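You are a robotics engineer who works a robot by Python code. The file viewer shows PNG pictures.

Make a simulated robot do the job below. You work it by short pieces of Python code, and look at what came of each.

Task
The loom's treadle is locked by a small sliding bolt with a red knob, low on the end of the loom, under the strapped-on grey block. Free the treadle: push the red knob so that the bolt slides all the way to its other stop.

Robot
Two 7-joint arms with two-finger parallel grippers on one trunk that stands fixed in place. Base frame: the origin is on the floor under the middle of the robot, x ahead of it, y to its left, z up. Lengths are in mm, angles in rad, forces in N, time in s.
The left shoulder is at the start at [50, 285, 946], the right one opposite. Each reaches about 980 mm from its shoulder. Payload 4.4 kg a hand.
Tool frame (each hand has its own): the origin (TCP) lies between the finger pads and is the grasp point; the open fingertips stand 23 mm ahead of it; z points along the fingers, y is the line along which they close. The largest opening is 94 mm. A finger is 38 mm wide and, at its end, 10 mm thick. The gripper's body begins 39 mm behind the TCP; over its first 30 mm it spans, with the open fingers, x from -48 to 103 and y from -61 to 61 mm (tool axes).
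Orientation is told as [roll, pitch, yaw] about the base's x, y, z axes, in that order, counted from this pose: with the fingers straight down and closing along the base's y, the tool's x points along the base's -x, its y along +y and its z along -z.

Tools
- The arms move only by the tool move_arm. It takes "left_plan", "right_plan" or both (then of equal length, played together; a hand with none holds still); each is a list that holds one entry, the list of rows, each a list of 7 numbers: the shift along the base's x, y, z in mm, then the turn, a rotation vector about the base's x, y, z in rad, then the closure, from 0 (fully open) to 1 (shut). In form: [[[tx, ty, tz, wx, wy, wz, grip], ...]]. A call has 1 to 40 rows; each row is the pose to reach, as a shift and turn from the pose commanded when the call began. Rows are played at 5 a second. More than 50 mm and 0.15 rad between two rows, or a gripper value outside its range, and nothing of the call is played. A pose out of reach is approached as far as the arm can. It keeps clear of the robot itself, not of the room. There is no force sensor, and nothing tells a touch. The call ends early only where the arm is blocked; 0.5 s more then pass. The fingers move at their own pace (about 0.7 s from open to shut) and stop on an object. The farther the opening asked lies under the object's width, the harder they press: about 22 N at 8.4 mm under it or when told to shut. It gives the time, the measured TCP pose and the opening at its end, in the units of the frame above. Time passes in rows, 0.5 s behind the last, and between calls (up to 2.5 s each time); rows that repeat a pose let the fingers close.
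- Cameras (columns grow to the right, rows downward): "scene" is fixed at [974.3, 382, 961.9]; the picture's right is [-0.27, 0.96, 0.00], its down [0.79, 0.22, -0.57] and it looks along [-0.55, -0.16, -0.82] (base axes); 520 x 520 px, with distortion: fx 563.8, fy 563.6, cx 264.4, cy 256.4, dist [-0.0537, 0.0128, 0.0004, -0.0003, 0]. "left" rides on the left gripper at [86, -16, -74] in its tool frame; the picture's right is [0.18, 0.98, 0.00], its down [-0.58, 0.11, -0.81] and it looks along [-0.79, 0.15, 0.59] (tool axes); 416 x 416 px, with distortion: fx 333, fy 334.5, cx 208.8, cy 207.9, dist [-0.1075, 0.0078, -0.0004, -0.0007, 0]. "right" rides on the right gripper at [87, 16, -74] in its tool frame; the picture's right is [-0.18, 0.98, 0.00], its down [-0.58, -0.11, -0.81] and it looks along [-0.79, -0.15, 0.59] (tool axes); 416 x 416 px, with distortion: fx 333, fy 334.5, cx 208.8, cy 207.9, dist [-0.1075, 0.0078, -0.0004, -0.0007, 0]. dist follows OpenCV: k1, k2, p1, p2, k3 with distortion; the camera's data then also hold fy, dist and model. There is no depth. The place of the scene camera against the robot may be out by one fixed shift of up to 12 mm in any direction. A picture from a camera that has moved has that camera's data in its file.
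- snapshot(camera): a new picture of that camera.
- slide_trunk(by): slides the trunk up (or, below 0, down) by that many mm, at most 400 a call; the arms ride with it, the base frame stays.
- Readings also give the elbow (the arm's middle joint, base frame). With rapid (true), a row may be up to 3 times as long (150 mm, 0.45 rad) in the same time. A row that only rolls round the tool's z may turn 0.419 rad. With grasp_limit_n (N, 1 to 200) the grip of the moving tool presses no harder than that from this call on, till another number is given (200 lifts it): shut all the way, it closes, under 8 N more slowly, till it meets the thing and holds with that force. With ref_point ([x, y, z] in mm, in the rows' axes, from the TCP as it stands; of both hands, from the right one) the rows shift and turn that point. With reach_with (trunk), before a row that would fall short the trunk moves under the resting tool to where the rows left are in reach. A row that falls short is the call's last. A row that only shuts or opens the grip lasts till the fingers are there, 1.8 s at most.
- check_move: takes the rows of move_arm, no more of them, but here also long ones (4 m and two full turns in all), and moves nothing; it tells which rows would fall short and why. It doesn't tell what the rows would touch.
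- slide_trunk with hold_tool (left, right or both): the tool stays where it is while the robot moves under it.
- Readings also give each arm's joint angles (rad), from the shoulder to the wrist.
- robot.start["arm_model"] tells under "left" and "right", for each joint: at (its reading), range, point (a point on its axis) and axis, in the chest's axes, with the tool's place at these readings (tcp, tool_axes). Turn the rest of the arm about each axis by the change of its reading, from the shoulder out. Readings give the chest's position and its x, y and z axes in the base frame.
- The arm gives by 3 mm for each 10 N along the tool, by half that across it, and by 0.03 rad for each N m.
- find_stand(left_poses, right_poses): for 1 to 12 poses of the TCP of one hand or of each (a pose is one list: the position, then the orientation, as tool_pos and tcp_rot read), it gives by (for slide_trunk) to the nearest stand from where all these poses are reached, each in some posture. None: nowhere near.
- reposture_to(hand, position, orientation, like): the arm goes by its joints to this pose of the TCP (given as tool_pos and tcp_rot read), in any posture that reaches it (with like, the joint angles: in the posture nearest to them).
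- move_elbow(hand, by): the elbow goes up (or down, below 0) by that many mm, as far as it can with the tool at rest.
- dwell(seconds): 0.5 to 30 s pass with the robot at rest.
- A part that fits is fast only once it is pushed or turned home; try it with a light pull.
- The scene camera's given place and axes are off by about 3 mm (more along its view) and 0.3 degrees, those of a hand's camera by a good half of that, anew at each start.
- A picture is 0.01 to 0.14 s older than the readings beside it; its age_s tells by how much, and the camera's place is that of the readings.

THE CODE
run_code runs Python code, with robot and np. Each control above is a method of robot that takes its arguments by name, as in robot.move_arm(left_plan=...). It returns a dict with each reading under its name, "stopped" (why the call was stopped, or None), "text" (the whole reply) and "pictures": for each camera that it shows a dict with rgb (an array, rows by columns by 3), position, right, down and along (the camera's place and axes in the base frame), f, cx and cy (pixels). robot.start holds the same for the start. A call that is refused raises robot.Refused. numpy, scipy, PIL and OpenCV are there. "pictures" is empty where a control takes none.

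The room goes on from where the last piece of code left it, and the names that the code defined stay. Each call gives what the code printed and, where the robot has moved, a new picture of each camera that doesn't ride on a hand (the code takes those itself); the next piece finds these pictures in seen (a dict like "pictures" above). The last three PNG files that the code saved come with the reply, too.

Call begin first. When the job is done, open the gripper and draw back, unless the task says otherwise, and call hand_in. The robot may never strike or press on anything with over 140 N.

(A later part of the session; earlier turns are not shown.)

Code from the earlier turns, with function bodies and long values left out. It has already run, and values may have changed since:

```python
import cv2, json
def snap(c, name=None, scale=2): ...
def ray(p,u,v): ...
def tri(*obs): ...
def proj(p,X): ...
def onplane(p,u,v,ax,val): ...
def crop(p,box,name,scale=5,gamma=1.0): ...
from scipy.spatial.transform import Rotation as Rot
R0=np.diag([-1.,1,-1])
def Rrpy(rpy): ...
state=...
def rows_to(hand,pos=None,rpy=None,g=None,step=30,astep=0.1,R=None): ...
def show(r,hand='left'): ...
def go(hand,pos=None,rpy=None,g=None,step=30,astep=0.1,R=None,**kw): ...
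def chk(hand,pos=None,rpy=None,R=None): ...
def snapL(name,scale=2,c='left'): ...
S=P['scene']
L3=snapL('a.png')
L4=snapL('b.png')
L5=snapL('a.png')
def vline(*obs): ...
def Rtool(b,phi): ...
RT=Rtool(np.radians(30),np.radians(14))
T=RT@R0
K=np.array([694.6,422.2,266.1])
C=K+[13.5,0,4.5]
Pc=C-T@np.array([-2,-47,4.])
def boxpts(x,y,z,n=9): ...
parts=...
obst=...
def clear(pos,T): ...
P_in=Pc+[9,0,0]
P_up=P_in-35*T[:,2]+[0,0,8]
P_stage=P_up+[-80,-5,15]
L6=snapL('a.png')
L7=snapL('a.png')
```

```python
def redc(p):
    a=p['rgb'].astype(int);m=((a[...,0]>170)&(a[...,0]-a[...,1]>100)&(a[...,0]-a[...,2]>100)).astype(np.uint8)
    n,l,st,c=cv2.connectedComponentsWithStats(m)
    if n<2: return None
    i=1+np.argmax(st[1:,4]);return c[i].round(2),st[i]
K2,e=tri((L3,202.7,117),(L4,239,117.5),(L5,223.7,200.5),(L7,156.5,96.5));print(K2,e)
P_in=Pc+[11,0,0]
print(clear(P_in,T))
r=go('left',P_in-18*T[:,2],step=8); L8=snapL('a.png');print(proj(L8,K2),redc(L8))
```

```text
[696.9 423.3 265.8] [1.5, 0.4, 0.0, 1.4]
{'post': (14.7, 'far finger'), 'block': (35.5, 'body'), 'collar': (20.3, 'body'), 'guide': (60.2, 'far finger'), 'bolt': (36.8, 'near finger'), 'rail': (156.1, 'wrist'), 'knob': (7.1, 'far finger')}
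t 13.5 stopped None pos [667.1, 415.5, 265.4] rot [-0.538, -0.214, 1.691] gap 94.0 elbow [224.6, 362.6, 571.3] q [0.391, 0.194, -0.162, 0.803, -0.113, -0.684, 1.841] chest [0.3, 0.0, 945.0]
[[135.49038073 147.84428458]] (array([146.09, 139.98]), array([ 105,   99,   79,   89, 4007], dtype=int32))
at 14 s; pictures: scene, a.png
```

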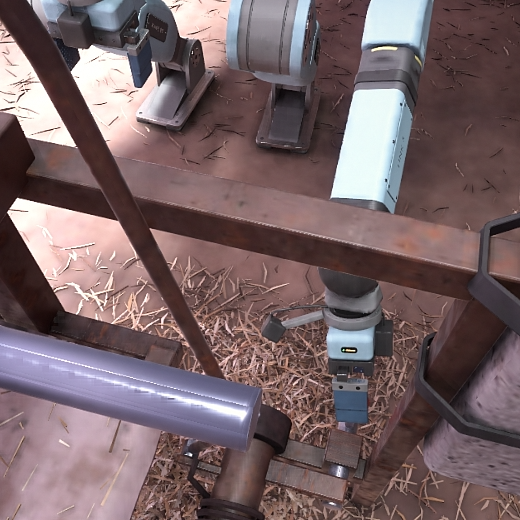

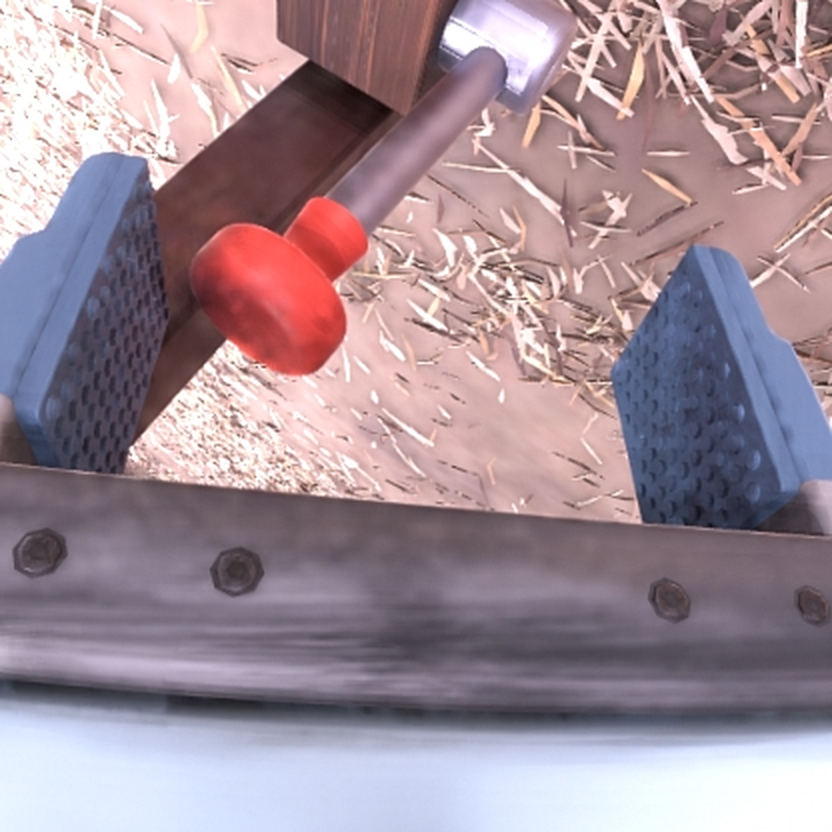

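```python
r=go('left',P_in+[0,1,1],step=6); L9=snapL('a.png');print(proj(L9,K2),redc(L9))
print('knob in tool',T.T@(K2-np.array(r['left_tool_pos'])))
```

```text
t 14.5 stopped None pos [675.9, 420.8, 251.2] rot [-0.538, -0.212, 1.691] gap 94.0 elbow [245.9, 357.7, 581.0] q [0.449, 0.185, -0.162, 0.672, -0.124, -0.613, 1.845] chest [0.3, 0.0, 945.0]
[[131.06238404 179.81693404]] (array([141.18, 162.97]), array([  93,  126,   90,   73, 3734], dtype=int32))
knob in tool [ -2.94441282 -25.48653348  -1.47548106]
at 15 s; pictures: scene, a.png
```

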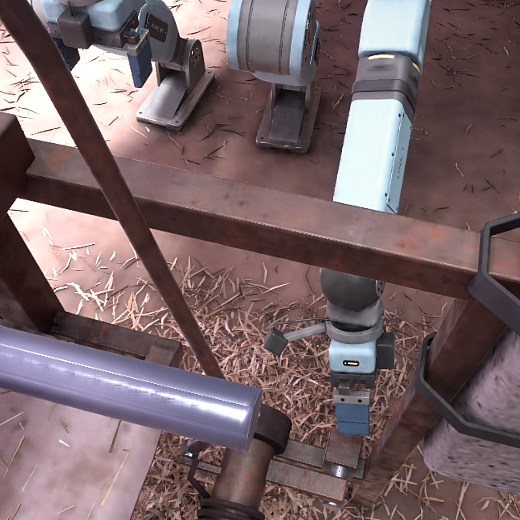

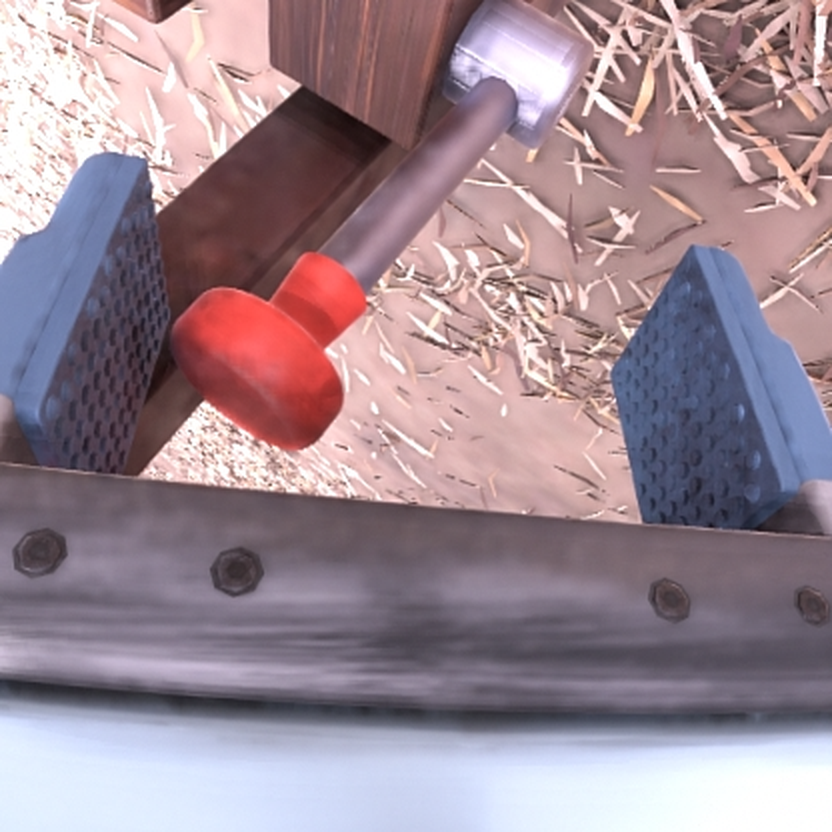

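```python
log=[]
def push(dx,n,lim=3.0):
    for i in range(n):
        tgt=state['left']['pos']+[dx,0,0]
        rows,pos,Rt,g=rows_to('left',tgt,step=2)
        r=robot.move_arm(left_plan=[rows]); state['left']['pos']=pos
        m=np.array(r['left_tool_pos']);e=m-pos
        er=Rot.from_matrix(Rrpy(r['left_tcp_rot'])@RT.T).as_rotvec()
        log.append((pos.copy(),m))
        print('cmd',pos.round(1),'meas',m,'err',e.round(1),'rot err',er.round(3),'gap',r['left_finger_gap'],r['stopped'])
        if r['stopped'] or e[0]>lim: break
    return r
r=push(-4,6); L10=snapL('a.png')
```

```text
cmd [672.7 420.3 251. ] meas [671.8 421.5 250.4] err [-0.9  1.2 -0.6] rot err [ 0.003 -0.001 -0.002] gap 94.0 None
cmd [668.7 420.3 251. ] meas [668.9 419.4 250.9] err [ 0.2 -0.9 -0.1] rot err [ 0.001 -0.001 -0.002] gap 94.0 None
cmd [664.7 420.3 251. ] meas [664.4 420.5 251.7] err [-0.3  0.2  0.7] rot err [-0.     0.001 -0.003] gap 94.0 None
cmd [660.7 420.3 251. ] meas [661.  420.6 252.1] err [0.3 0.3 1.1] rot err [ 0.    -0.004 -0.003] gap 94.0 None
cmd [656.7 420.3 251. ] meas [657.3 420.5 251.5] err [0.6 0.2 0.5] rot err [ 0.    -0.004 -0.003] gap 94.0 None
cmd [652.7 420.3 251. ] meas [653.  420.7 251.9] err [0.3 0.4 0.9] rot err [ 0.    -0.004 -0.003] gap 94.0 None
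at 19 s; pictures: scene, a.png
```

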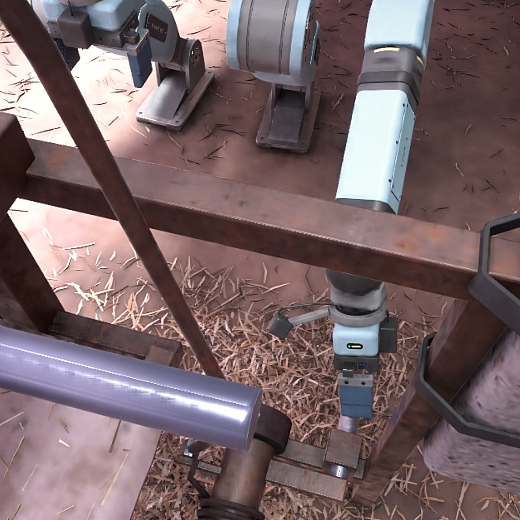

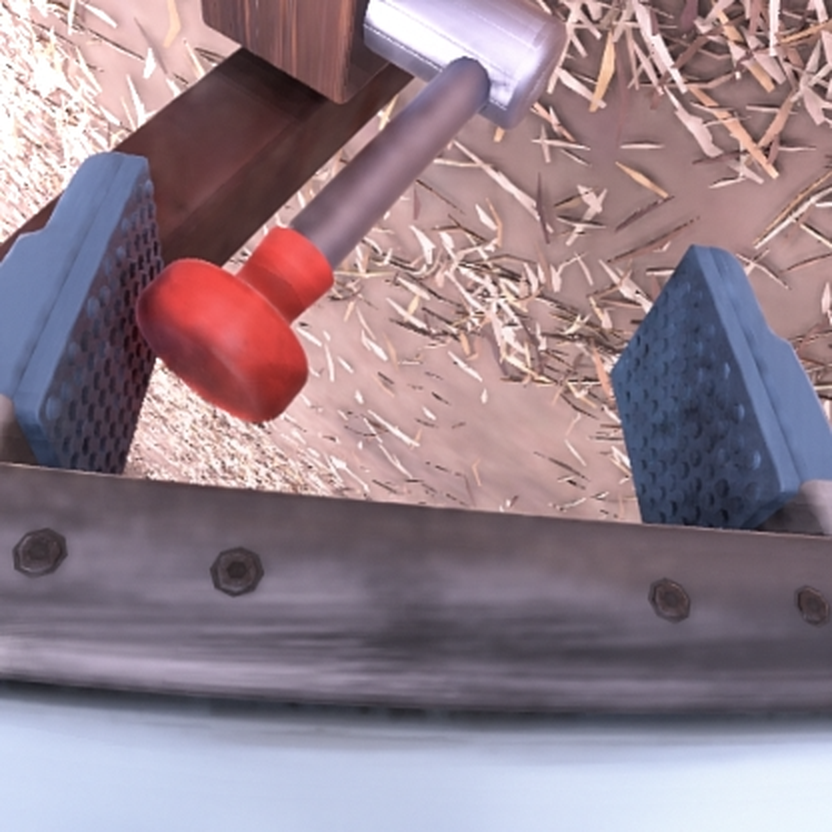

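```python
r=push(-3,12,lim=2.3); L11=snapL('a.png')
S1=snap('scene','s.png');crop(S1,(260,340,440,520),'b.png',5)
```

```text
cmd [649.7 420.3 251. ] meas [649.2 421.6 252.7] err [-0.5  1.3  1.7] rot err [ 0.    -0.004 -0.003] gap 94.0 None
cmd [646.7 420.3 251. ] meas [647.6 421.4 251.4] err [0.9 1.1 0.4] rot err [ 0.    -0.004 -0.003] gap 94.0 None
cmd [643.7 420.3 251. ] meas [645.1 420.5 252.6] err [1.4 0.2 1.6] rot err [ 0.    -0.004 -0.003] gap 94.0 None
cmd [640.7 420.3 251. ] meas [640.2 420.3 252.2] err [-0.5  0.   1.2] rot err [-0.002 -0.004 -0.001] gap 94.0 None
cmd [637.7 420.3 251. ] meas [638.4 421.1 251. ] err [ 0.7  0.8 -0. ] rot err [-0.002 -0.004 -0.001] gap 94.0 None
cmd [634.7 420.3 251. ] meas [635.4 421.5 253. ] err [0.7 1.2 2. ] rot err [-0.002 -0.004 -0.003] gap 94.0 None
cmd [631.7 420.3 251. ] meas [632.7 419.7 252.1] err [ 1.  -0.6  1.1] rot err [-0.002 -0.004 -0.003] gap 94.0 None
cmd [628.7 420.3 251. ] meas [629.9 421.1 251.4] err [1.2 0.8 0.4] rot err [-0.002 -0.004 -0.001] gap 94.0 None
cmd [625.7 420.3 251. ] meas [625.7 419.9 251.6] err [ 0.  -0.4  0.6] rot err [ 0.    -0.004 -0.001] gap 94.0 None
cmd [622.7 420.3 251. ] meas [623.  420.5 252.2] err [0.3 0.2 1.2] rot err [ 0.    -0.004 -0.003] gap 94.0 None
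cmd [619.7 420.3 251. ] meas [622.8 420.5 252.5] err [3.1 0.2 1.5] rot err [ 0.    -0.002 -0.002] gap 94.0 None
at 26 s; pictures: scene, a.png, s.png, b.png
```

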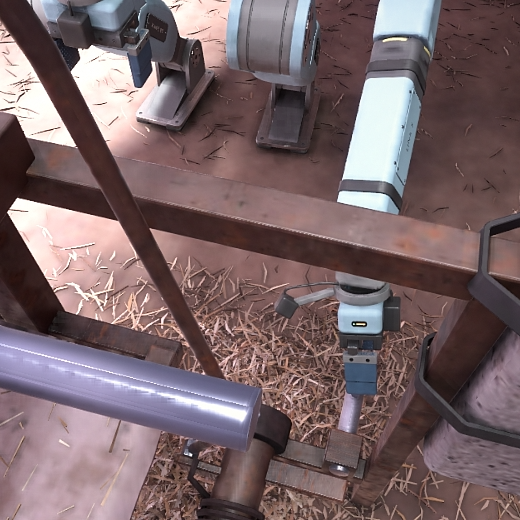

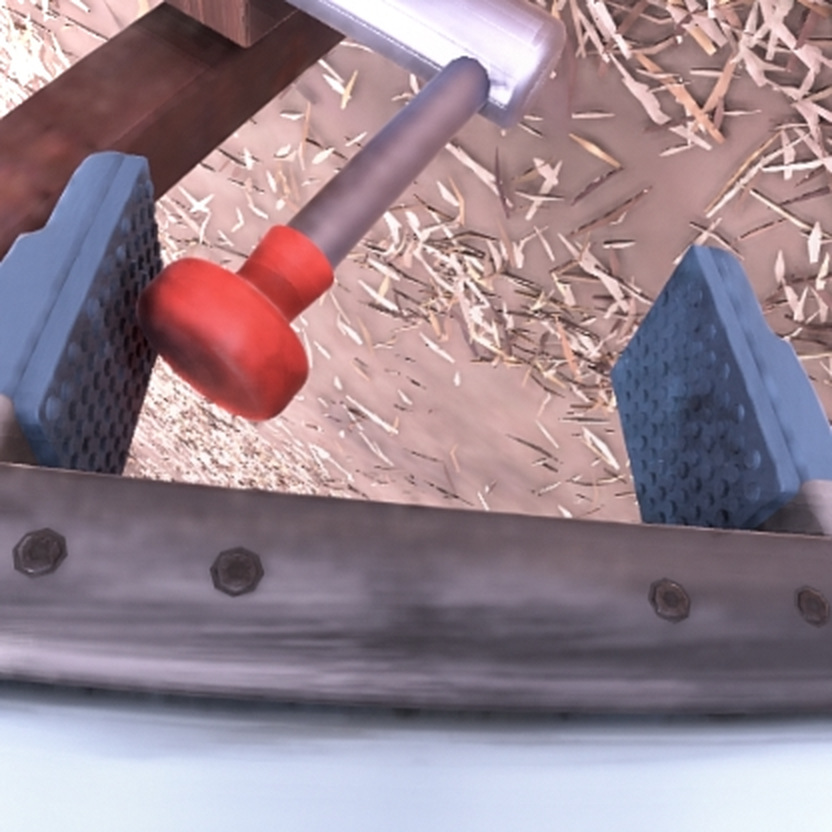

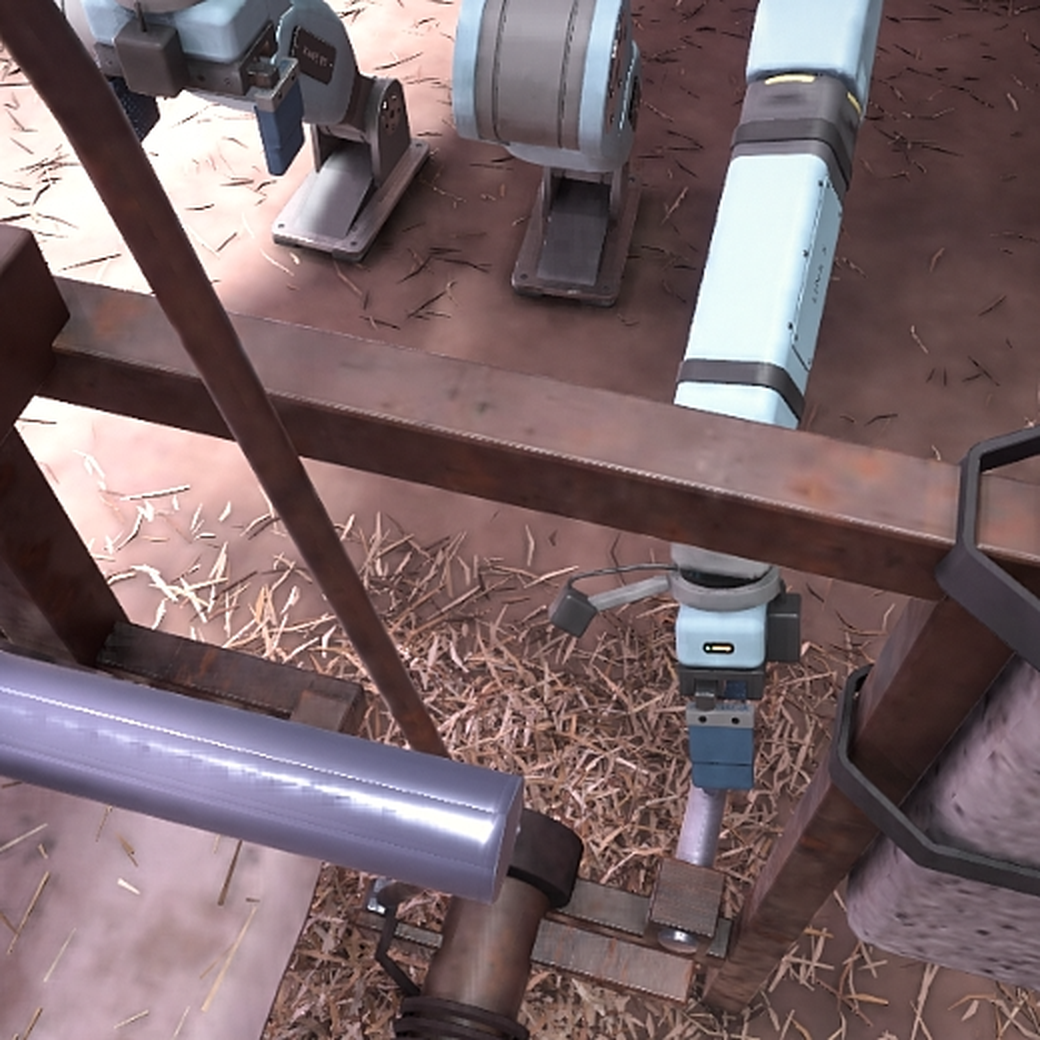

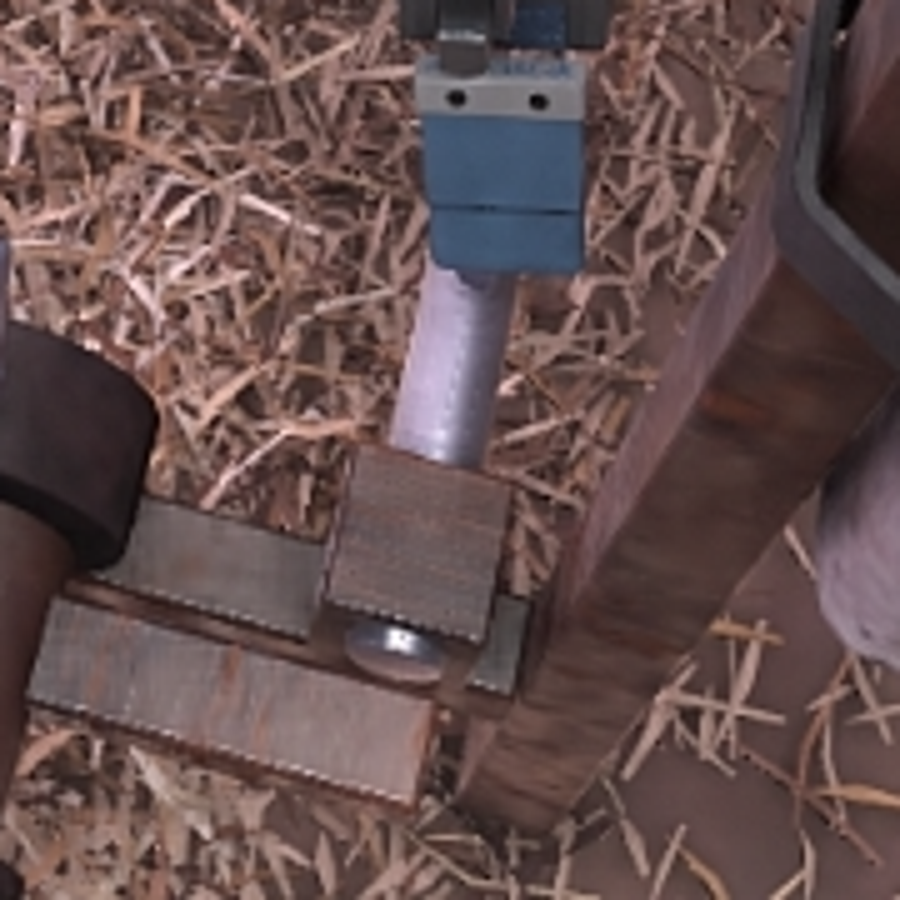

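```python
r=push(-1.5,2,lim=6); L12=snapL('a.png')
S2=snap('scene','s.png');crop(S2,(260,340,440,520),'b.png',5)
def shift(a,b,box):
    x0,y0,x1,y1=box
    A=cv2.cvtColor(a['rgb'],cv2.COLOR_RGB2GRAY).astype(np.float32);B=cv2.cvtColor(b['rgb'],cv2.COLOR_RGB2GRAY).astype(np.float32)
    big=lambda M:cv2.resize(M,None,fx=8,fy=8,interpolation=cv2.INTER_CUBIC)
    res=cv2.matchTemplate(big(B[y0-6:y1+6,x0-6:x1+6]),big(A[y0:y1,x0:x1]),cv2.TM_CCOEFF_NORMED)
    _,mx,_,loc=cv2.minMaxLoc(res);return np.array(loc)/8-6,round(mx,3)
print('bolt tip shift px',shift(S1,S2,(330,466,348,476)))
print('guide corner in hand cam',shift(L11,L12,(105,8,140,35)))
```

```text
cmd [618.2 420.3 251. ] meas [622.7 420.4 252.7] err [4.5 0.1 1.7] rot err [ 0.    -0.002 -0.002] gap 94.1 None
cmd [616.7 420.3 251. ] meas [621.2 420.7 253.1] err [4.5 0.4 2.1] rot err [-0.002 -0.002 -0.003] gap 94.1 None
bolt tip shift px (array([0., 0.]), 0.993)
guide corner in hand cam (array([ 0.  , -0.75]), 0.996)
at 27 s; pictures: scene, a.png, s.png, b.png
```

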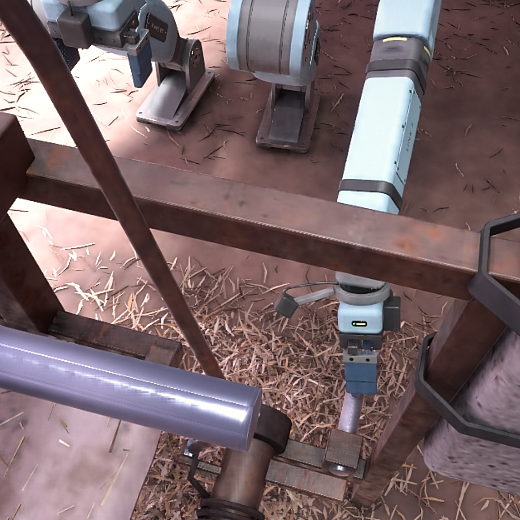

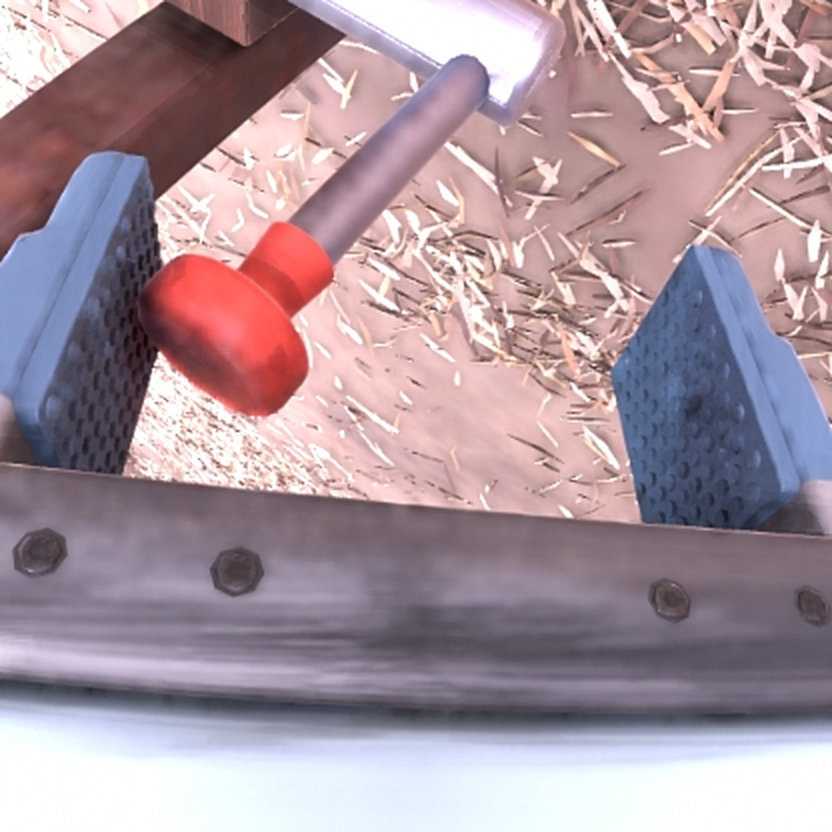

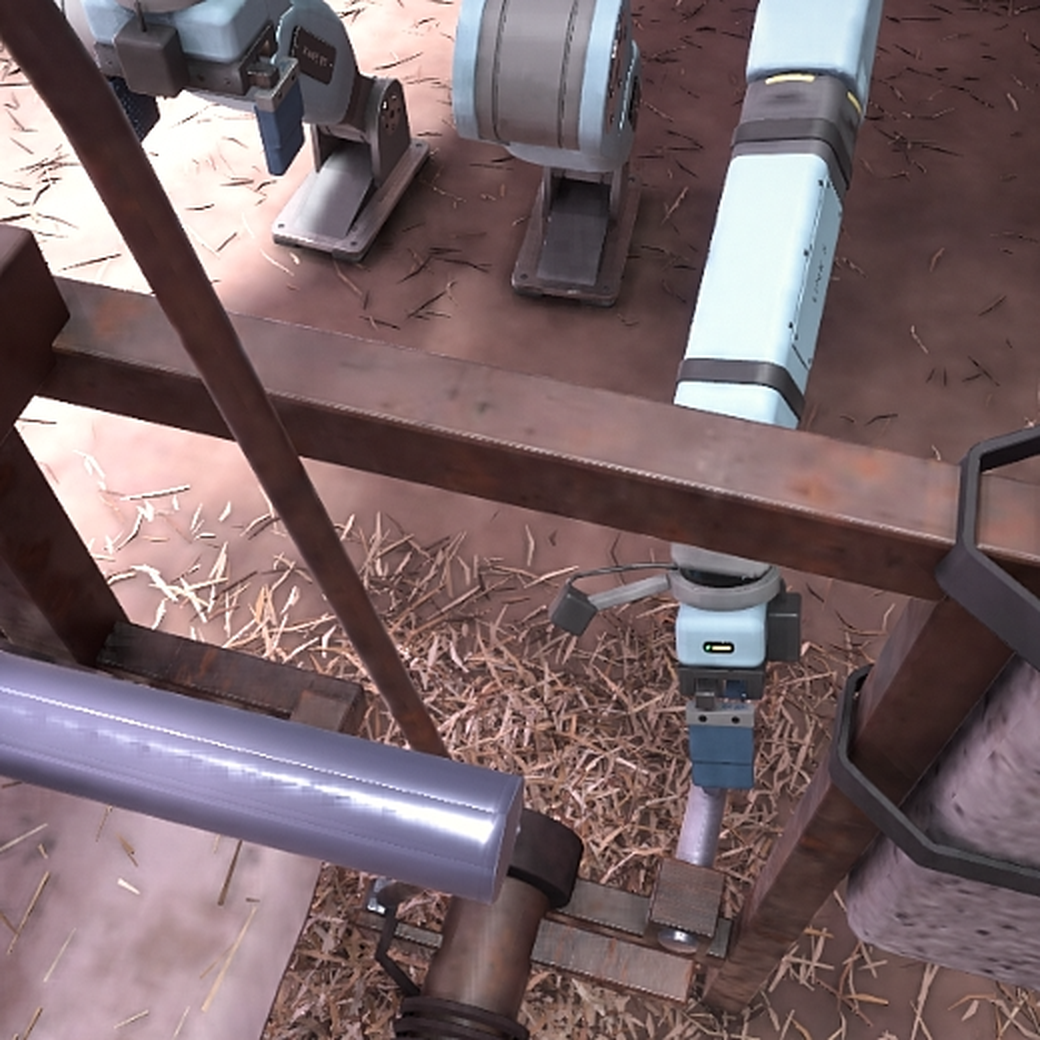

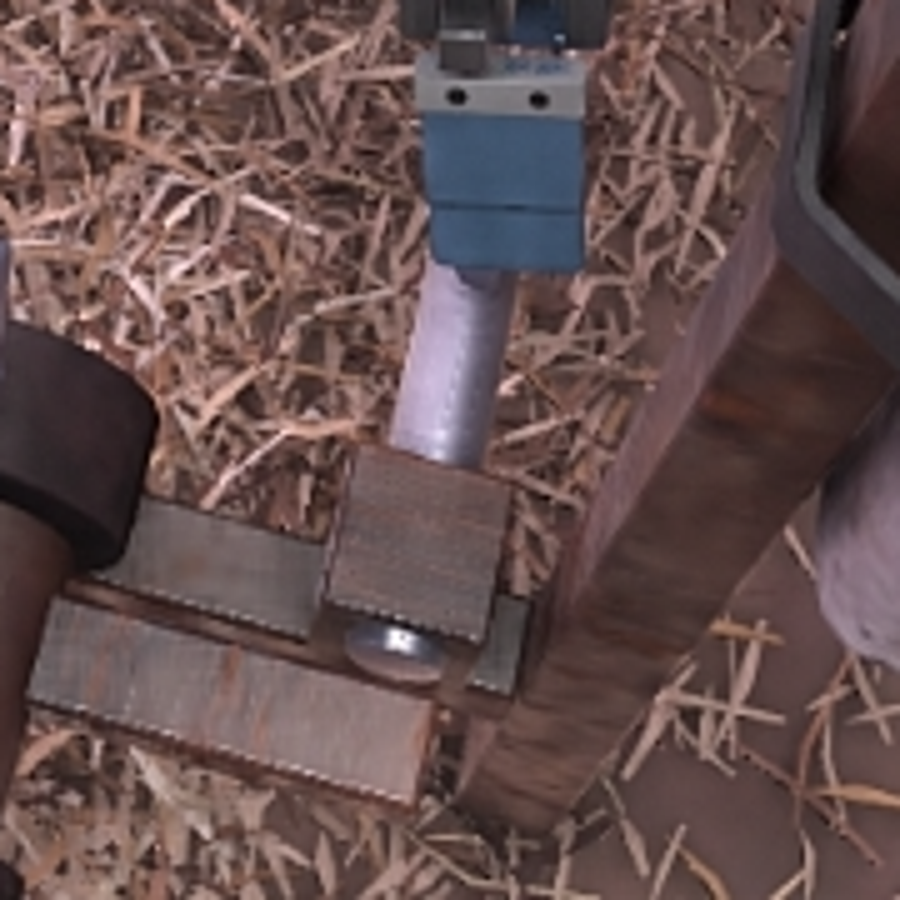

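```python
r=go('left',[633,420.3,251],step=5)
r=go('left',state['left']['pos']-45*T[:,2]+[0,0,15],step=10); L13=snapL('a.png')
r=go('left',[520,405,360],step=20)
r=go('left',[500,350,340],[0,-0.5,0.3]); 
robot.dwell(seconds=2)
L14=snapL('b.png')
S3=snap('scene','s0.png');crop(S3,(260,340,440,520),'c.png',5)
import os; os.remove('s0.png')
print('bolt tip shift px',shift(S2,S3,(330,466,348,476)))
print(redc(S),redc(S3))
```

```text
t 27.9 stopped None pos [632.8, 421.2, 249.8] rot [-0.539, -0.211, 1.692] gap 94.0 elbow [191.2, 368.3, 558.0] q [0.305, 0.213, -0.161, 0.883, -0.11, -0.681, 1.857] chest [0.3, 0.0, 945.3]
t 29.5 stopped None pos [610.9, 410.5, 304.4] rot [-0.539, -0.211, 1.692] gap 94.0 elbow [146.1, 381.4, 545.2] q [0.187, 0.243, -0.15, 1.183, -0.082, -0.862, 1.845] chest [0.3, 0.0, 945.4]
t 31.2 stopped None pos [520.2, 405.7, 361.7] rot [-0.539, -0.211, 1.693] gap 94.0 elbow [44.4, 404.8, 541.8] q [-0.065, 0.291, -0.103, 1.599, -0.065, -1.033, 1.848] chest [0.3, 0.0, 945.1]
t 34.4 stopped None pos [498.3, 350.2, 341.5] rot [0.001, -0.501, 0.297] gap 94.0 elbow [92.2, 518.6, 598.3] q [0.07, 0.611, -0.623, 1.611, 0.113, -1.019, 1.016] chest [0.3, 0.0, 945.1]
bolt tip shift px (array([0., 0.]), 0.992)
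(array([356.65, 401.49]), array([345, 391,  24,  22, 413], dtype=int32)) (array([363.02, 369.18]), array([352, 359,  23,  21, 378], dtype=int32))
at 36 s; pictures: scene, a.png, b.png, c.png
```

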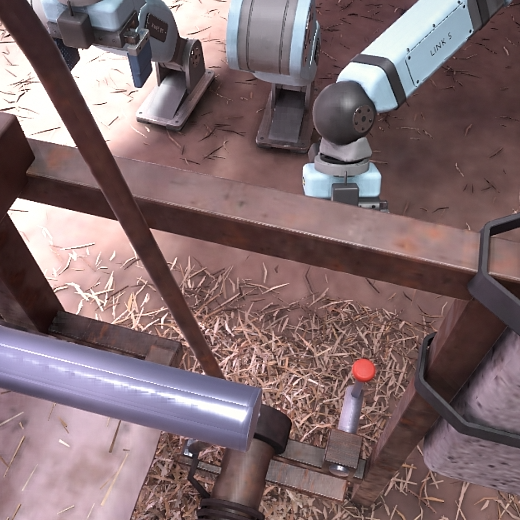

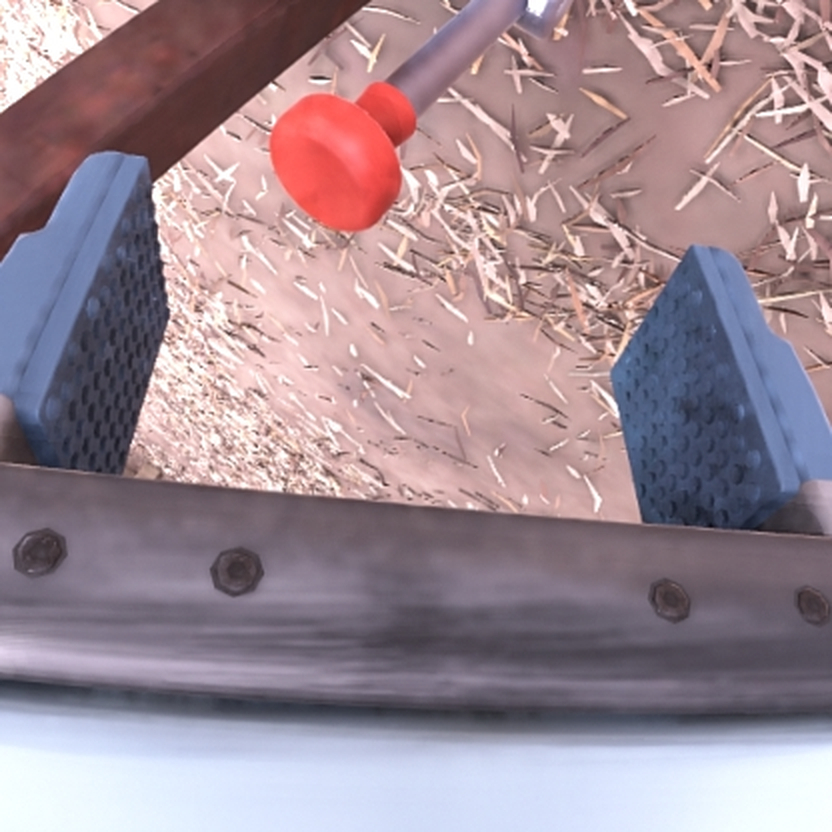

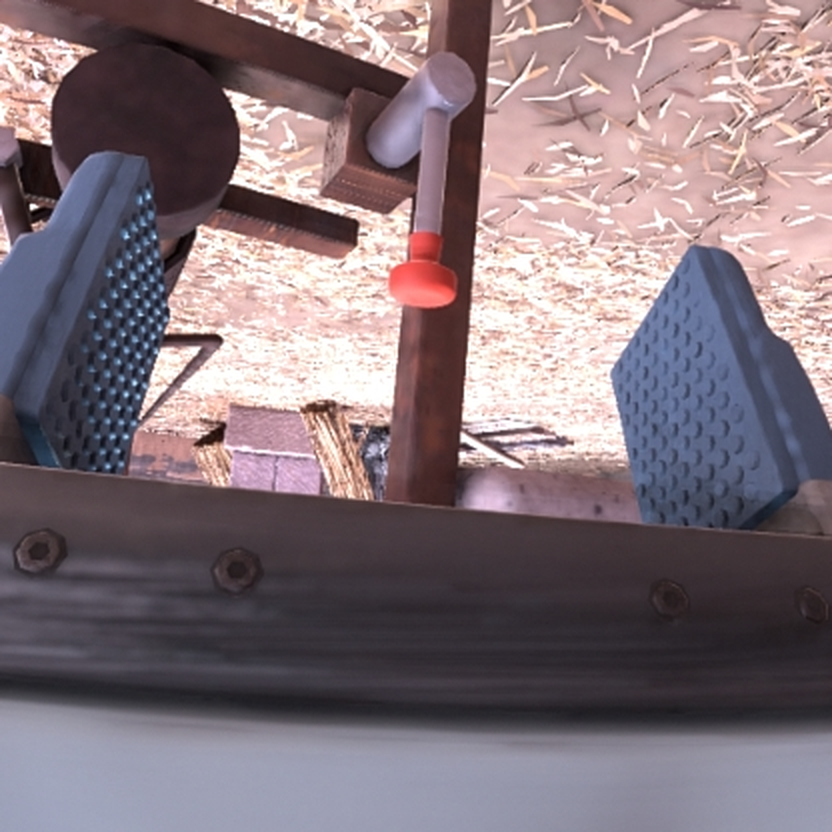

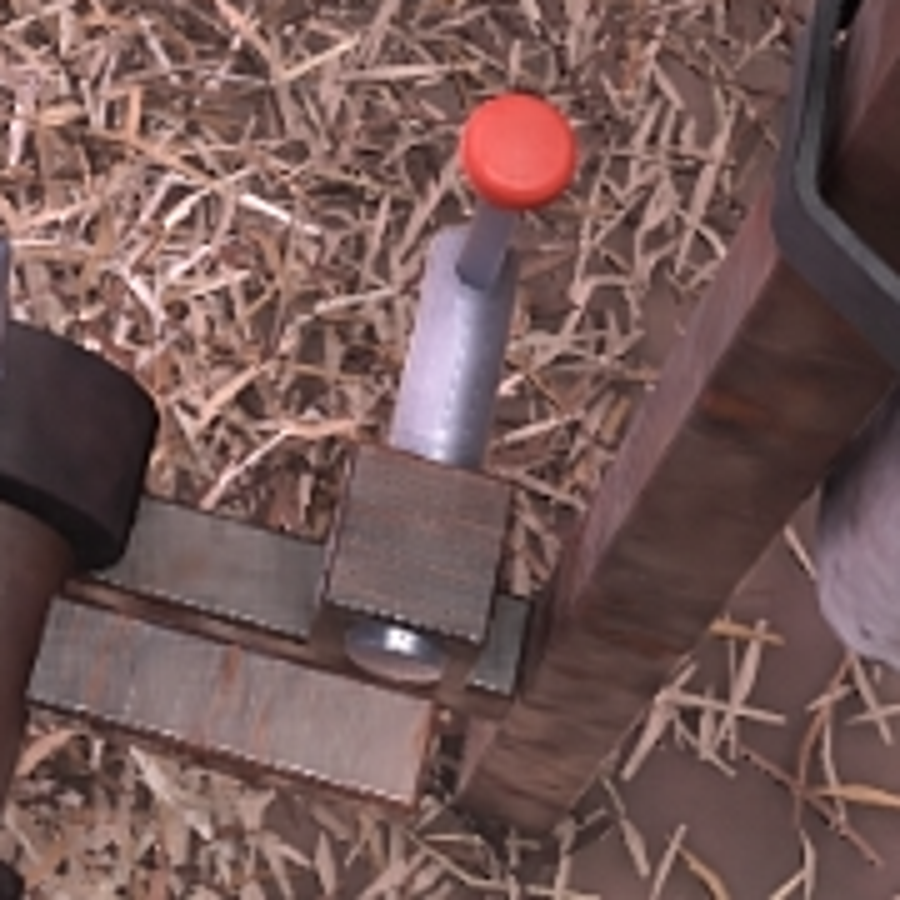

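```python
r=go('left',[360,400,430],[0,-0.3,0])
S4=robot.snapshot(camera='scene')['pictures']['scene']
a=onplane(S,*redc(S)[0],2,268);b=onplane(S4,*redc(S4)[0],2,268);print(a,b,b-a)
print('bolt tip shift px',shift(S2,S4,(330,466,348,476)))
```

```text
t 38.0 stopped None pos [359.3, 399.4, 429.2] rot [-0.001, -0.302, -0.001] gap 94.0 elbow [31.6, 644.4, 732.2] q [-0.168, 1.058, -0.599, 2.047, 0.469, -1.021, 0.857] chest [0.4, 0.1, 945.6]
[694.8 425.3 268. ] [648.9 425.3 268. ] [-45.9   0.    0. ]
bolt tip shift px (array([0., 0.]), 0.991)
at 38 s; pictures: scene
```

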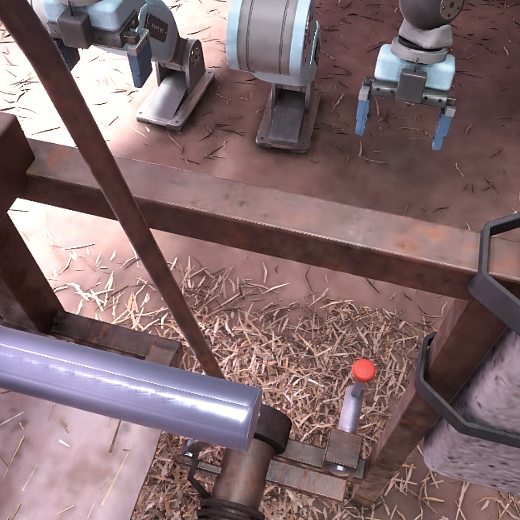

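Request:
hand_in()

```text
Handed in.
```

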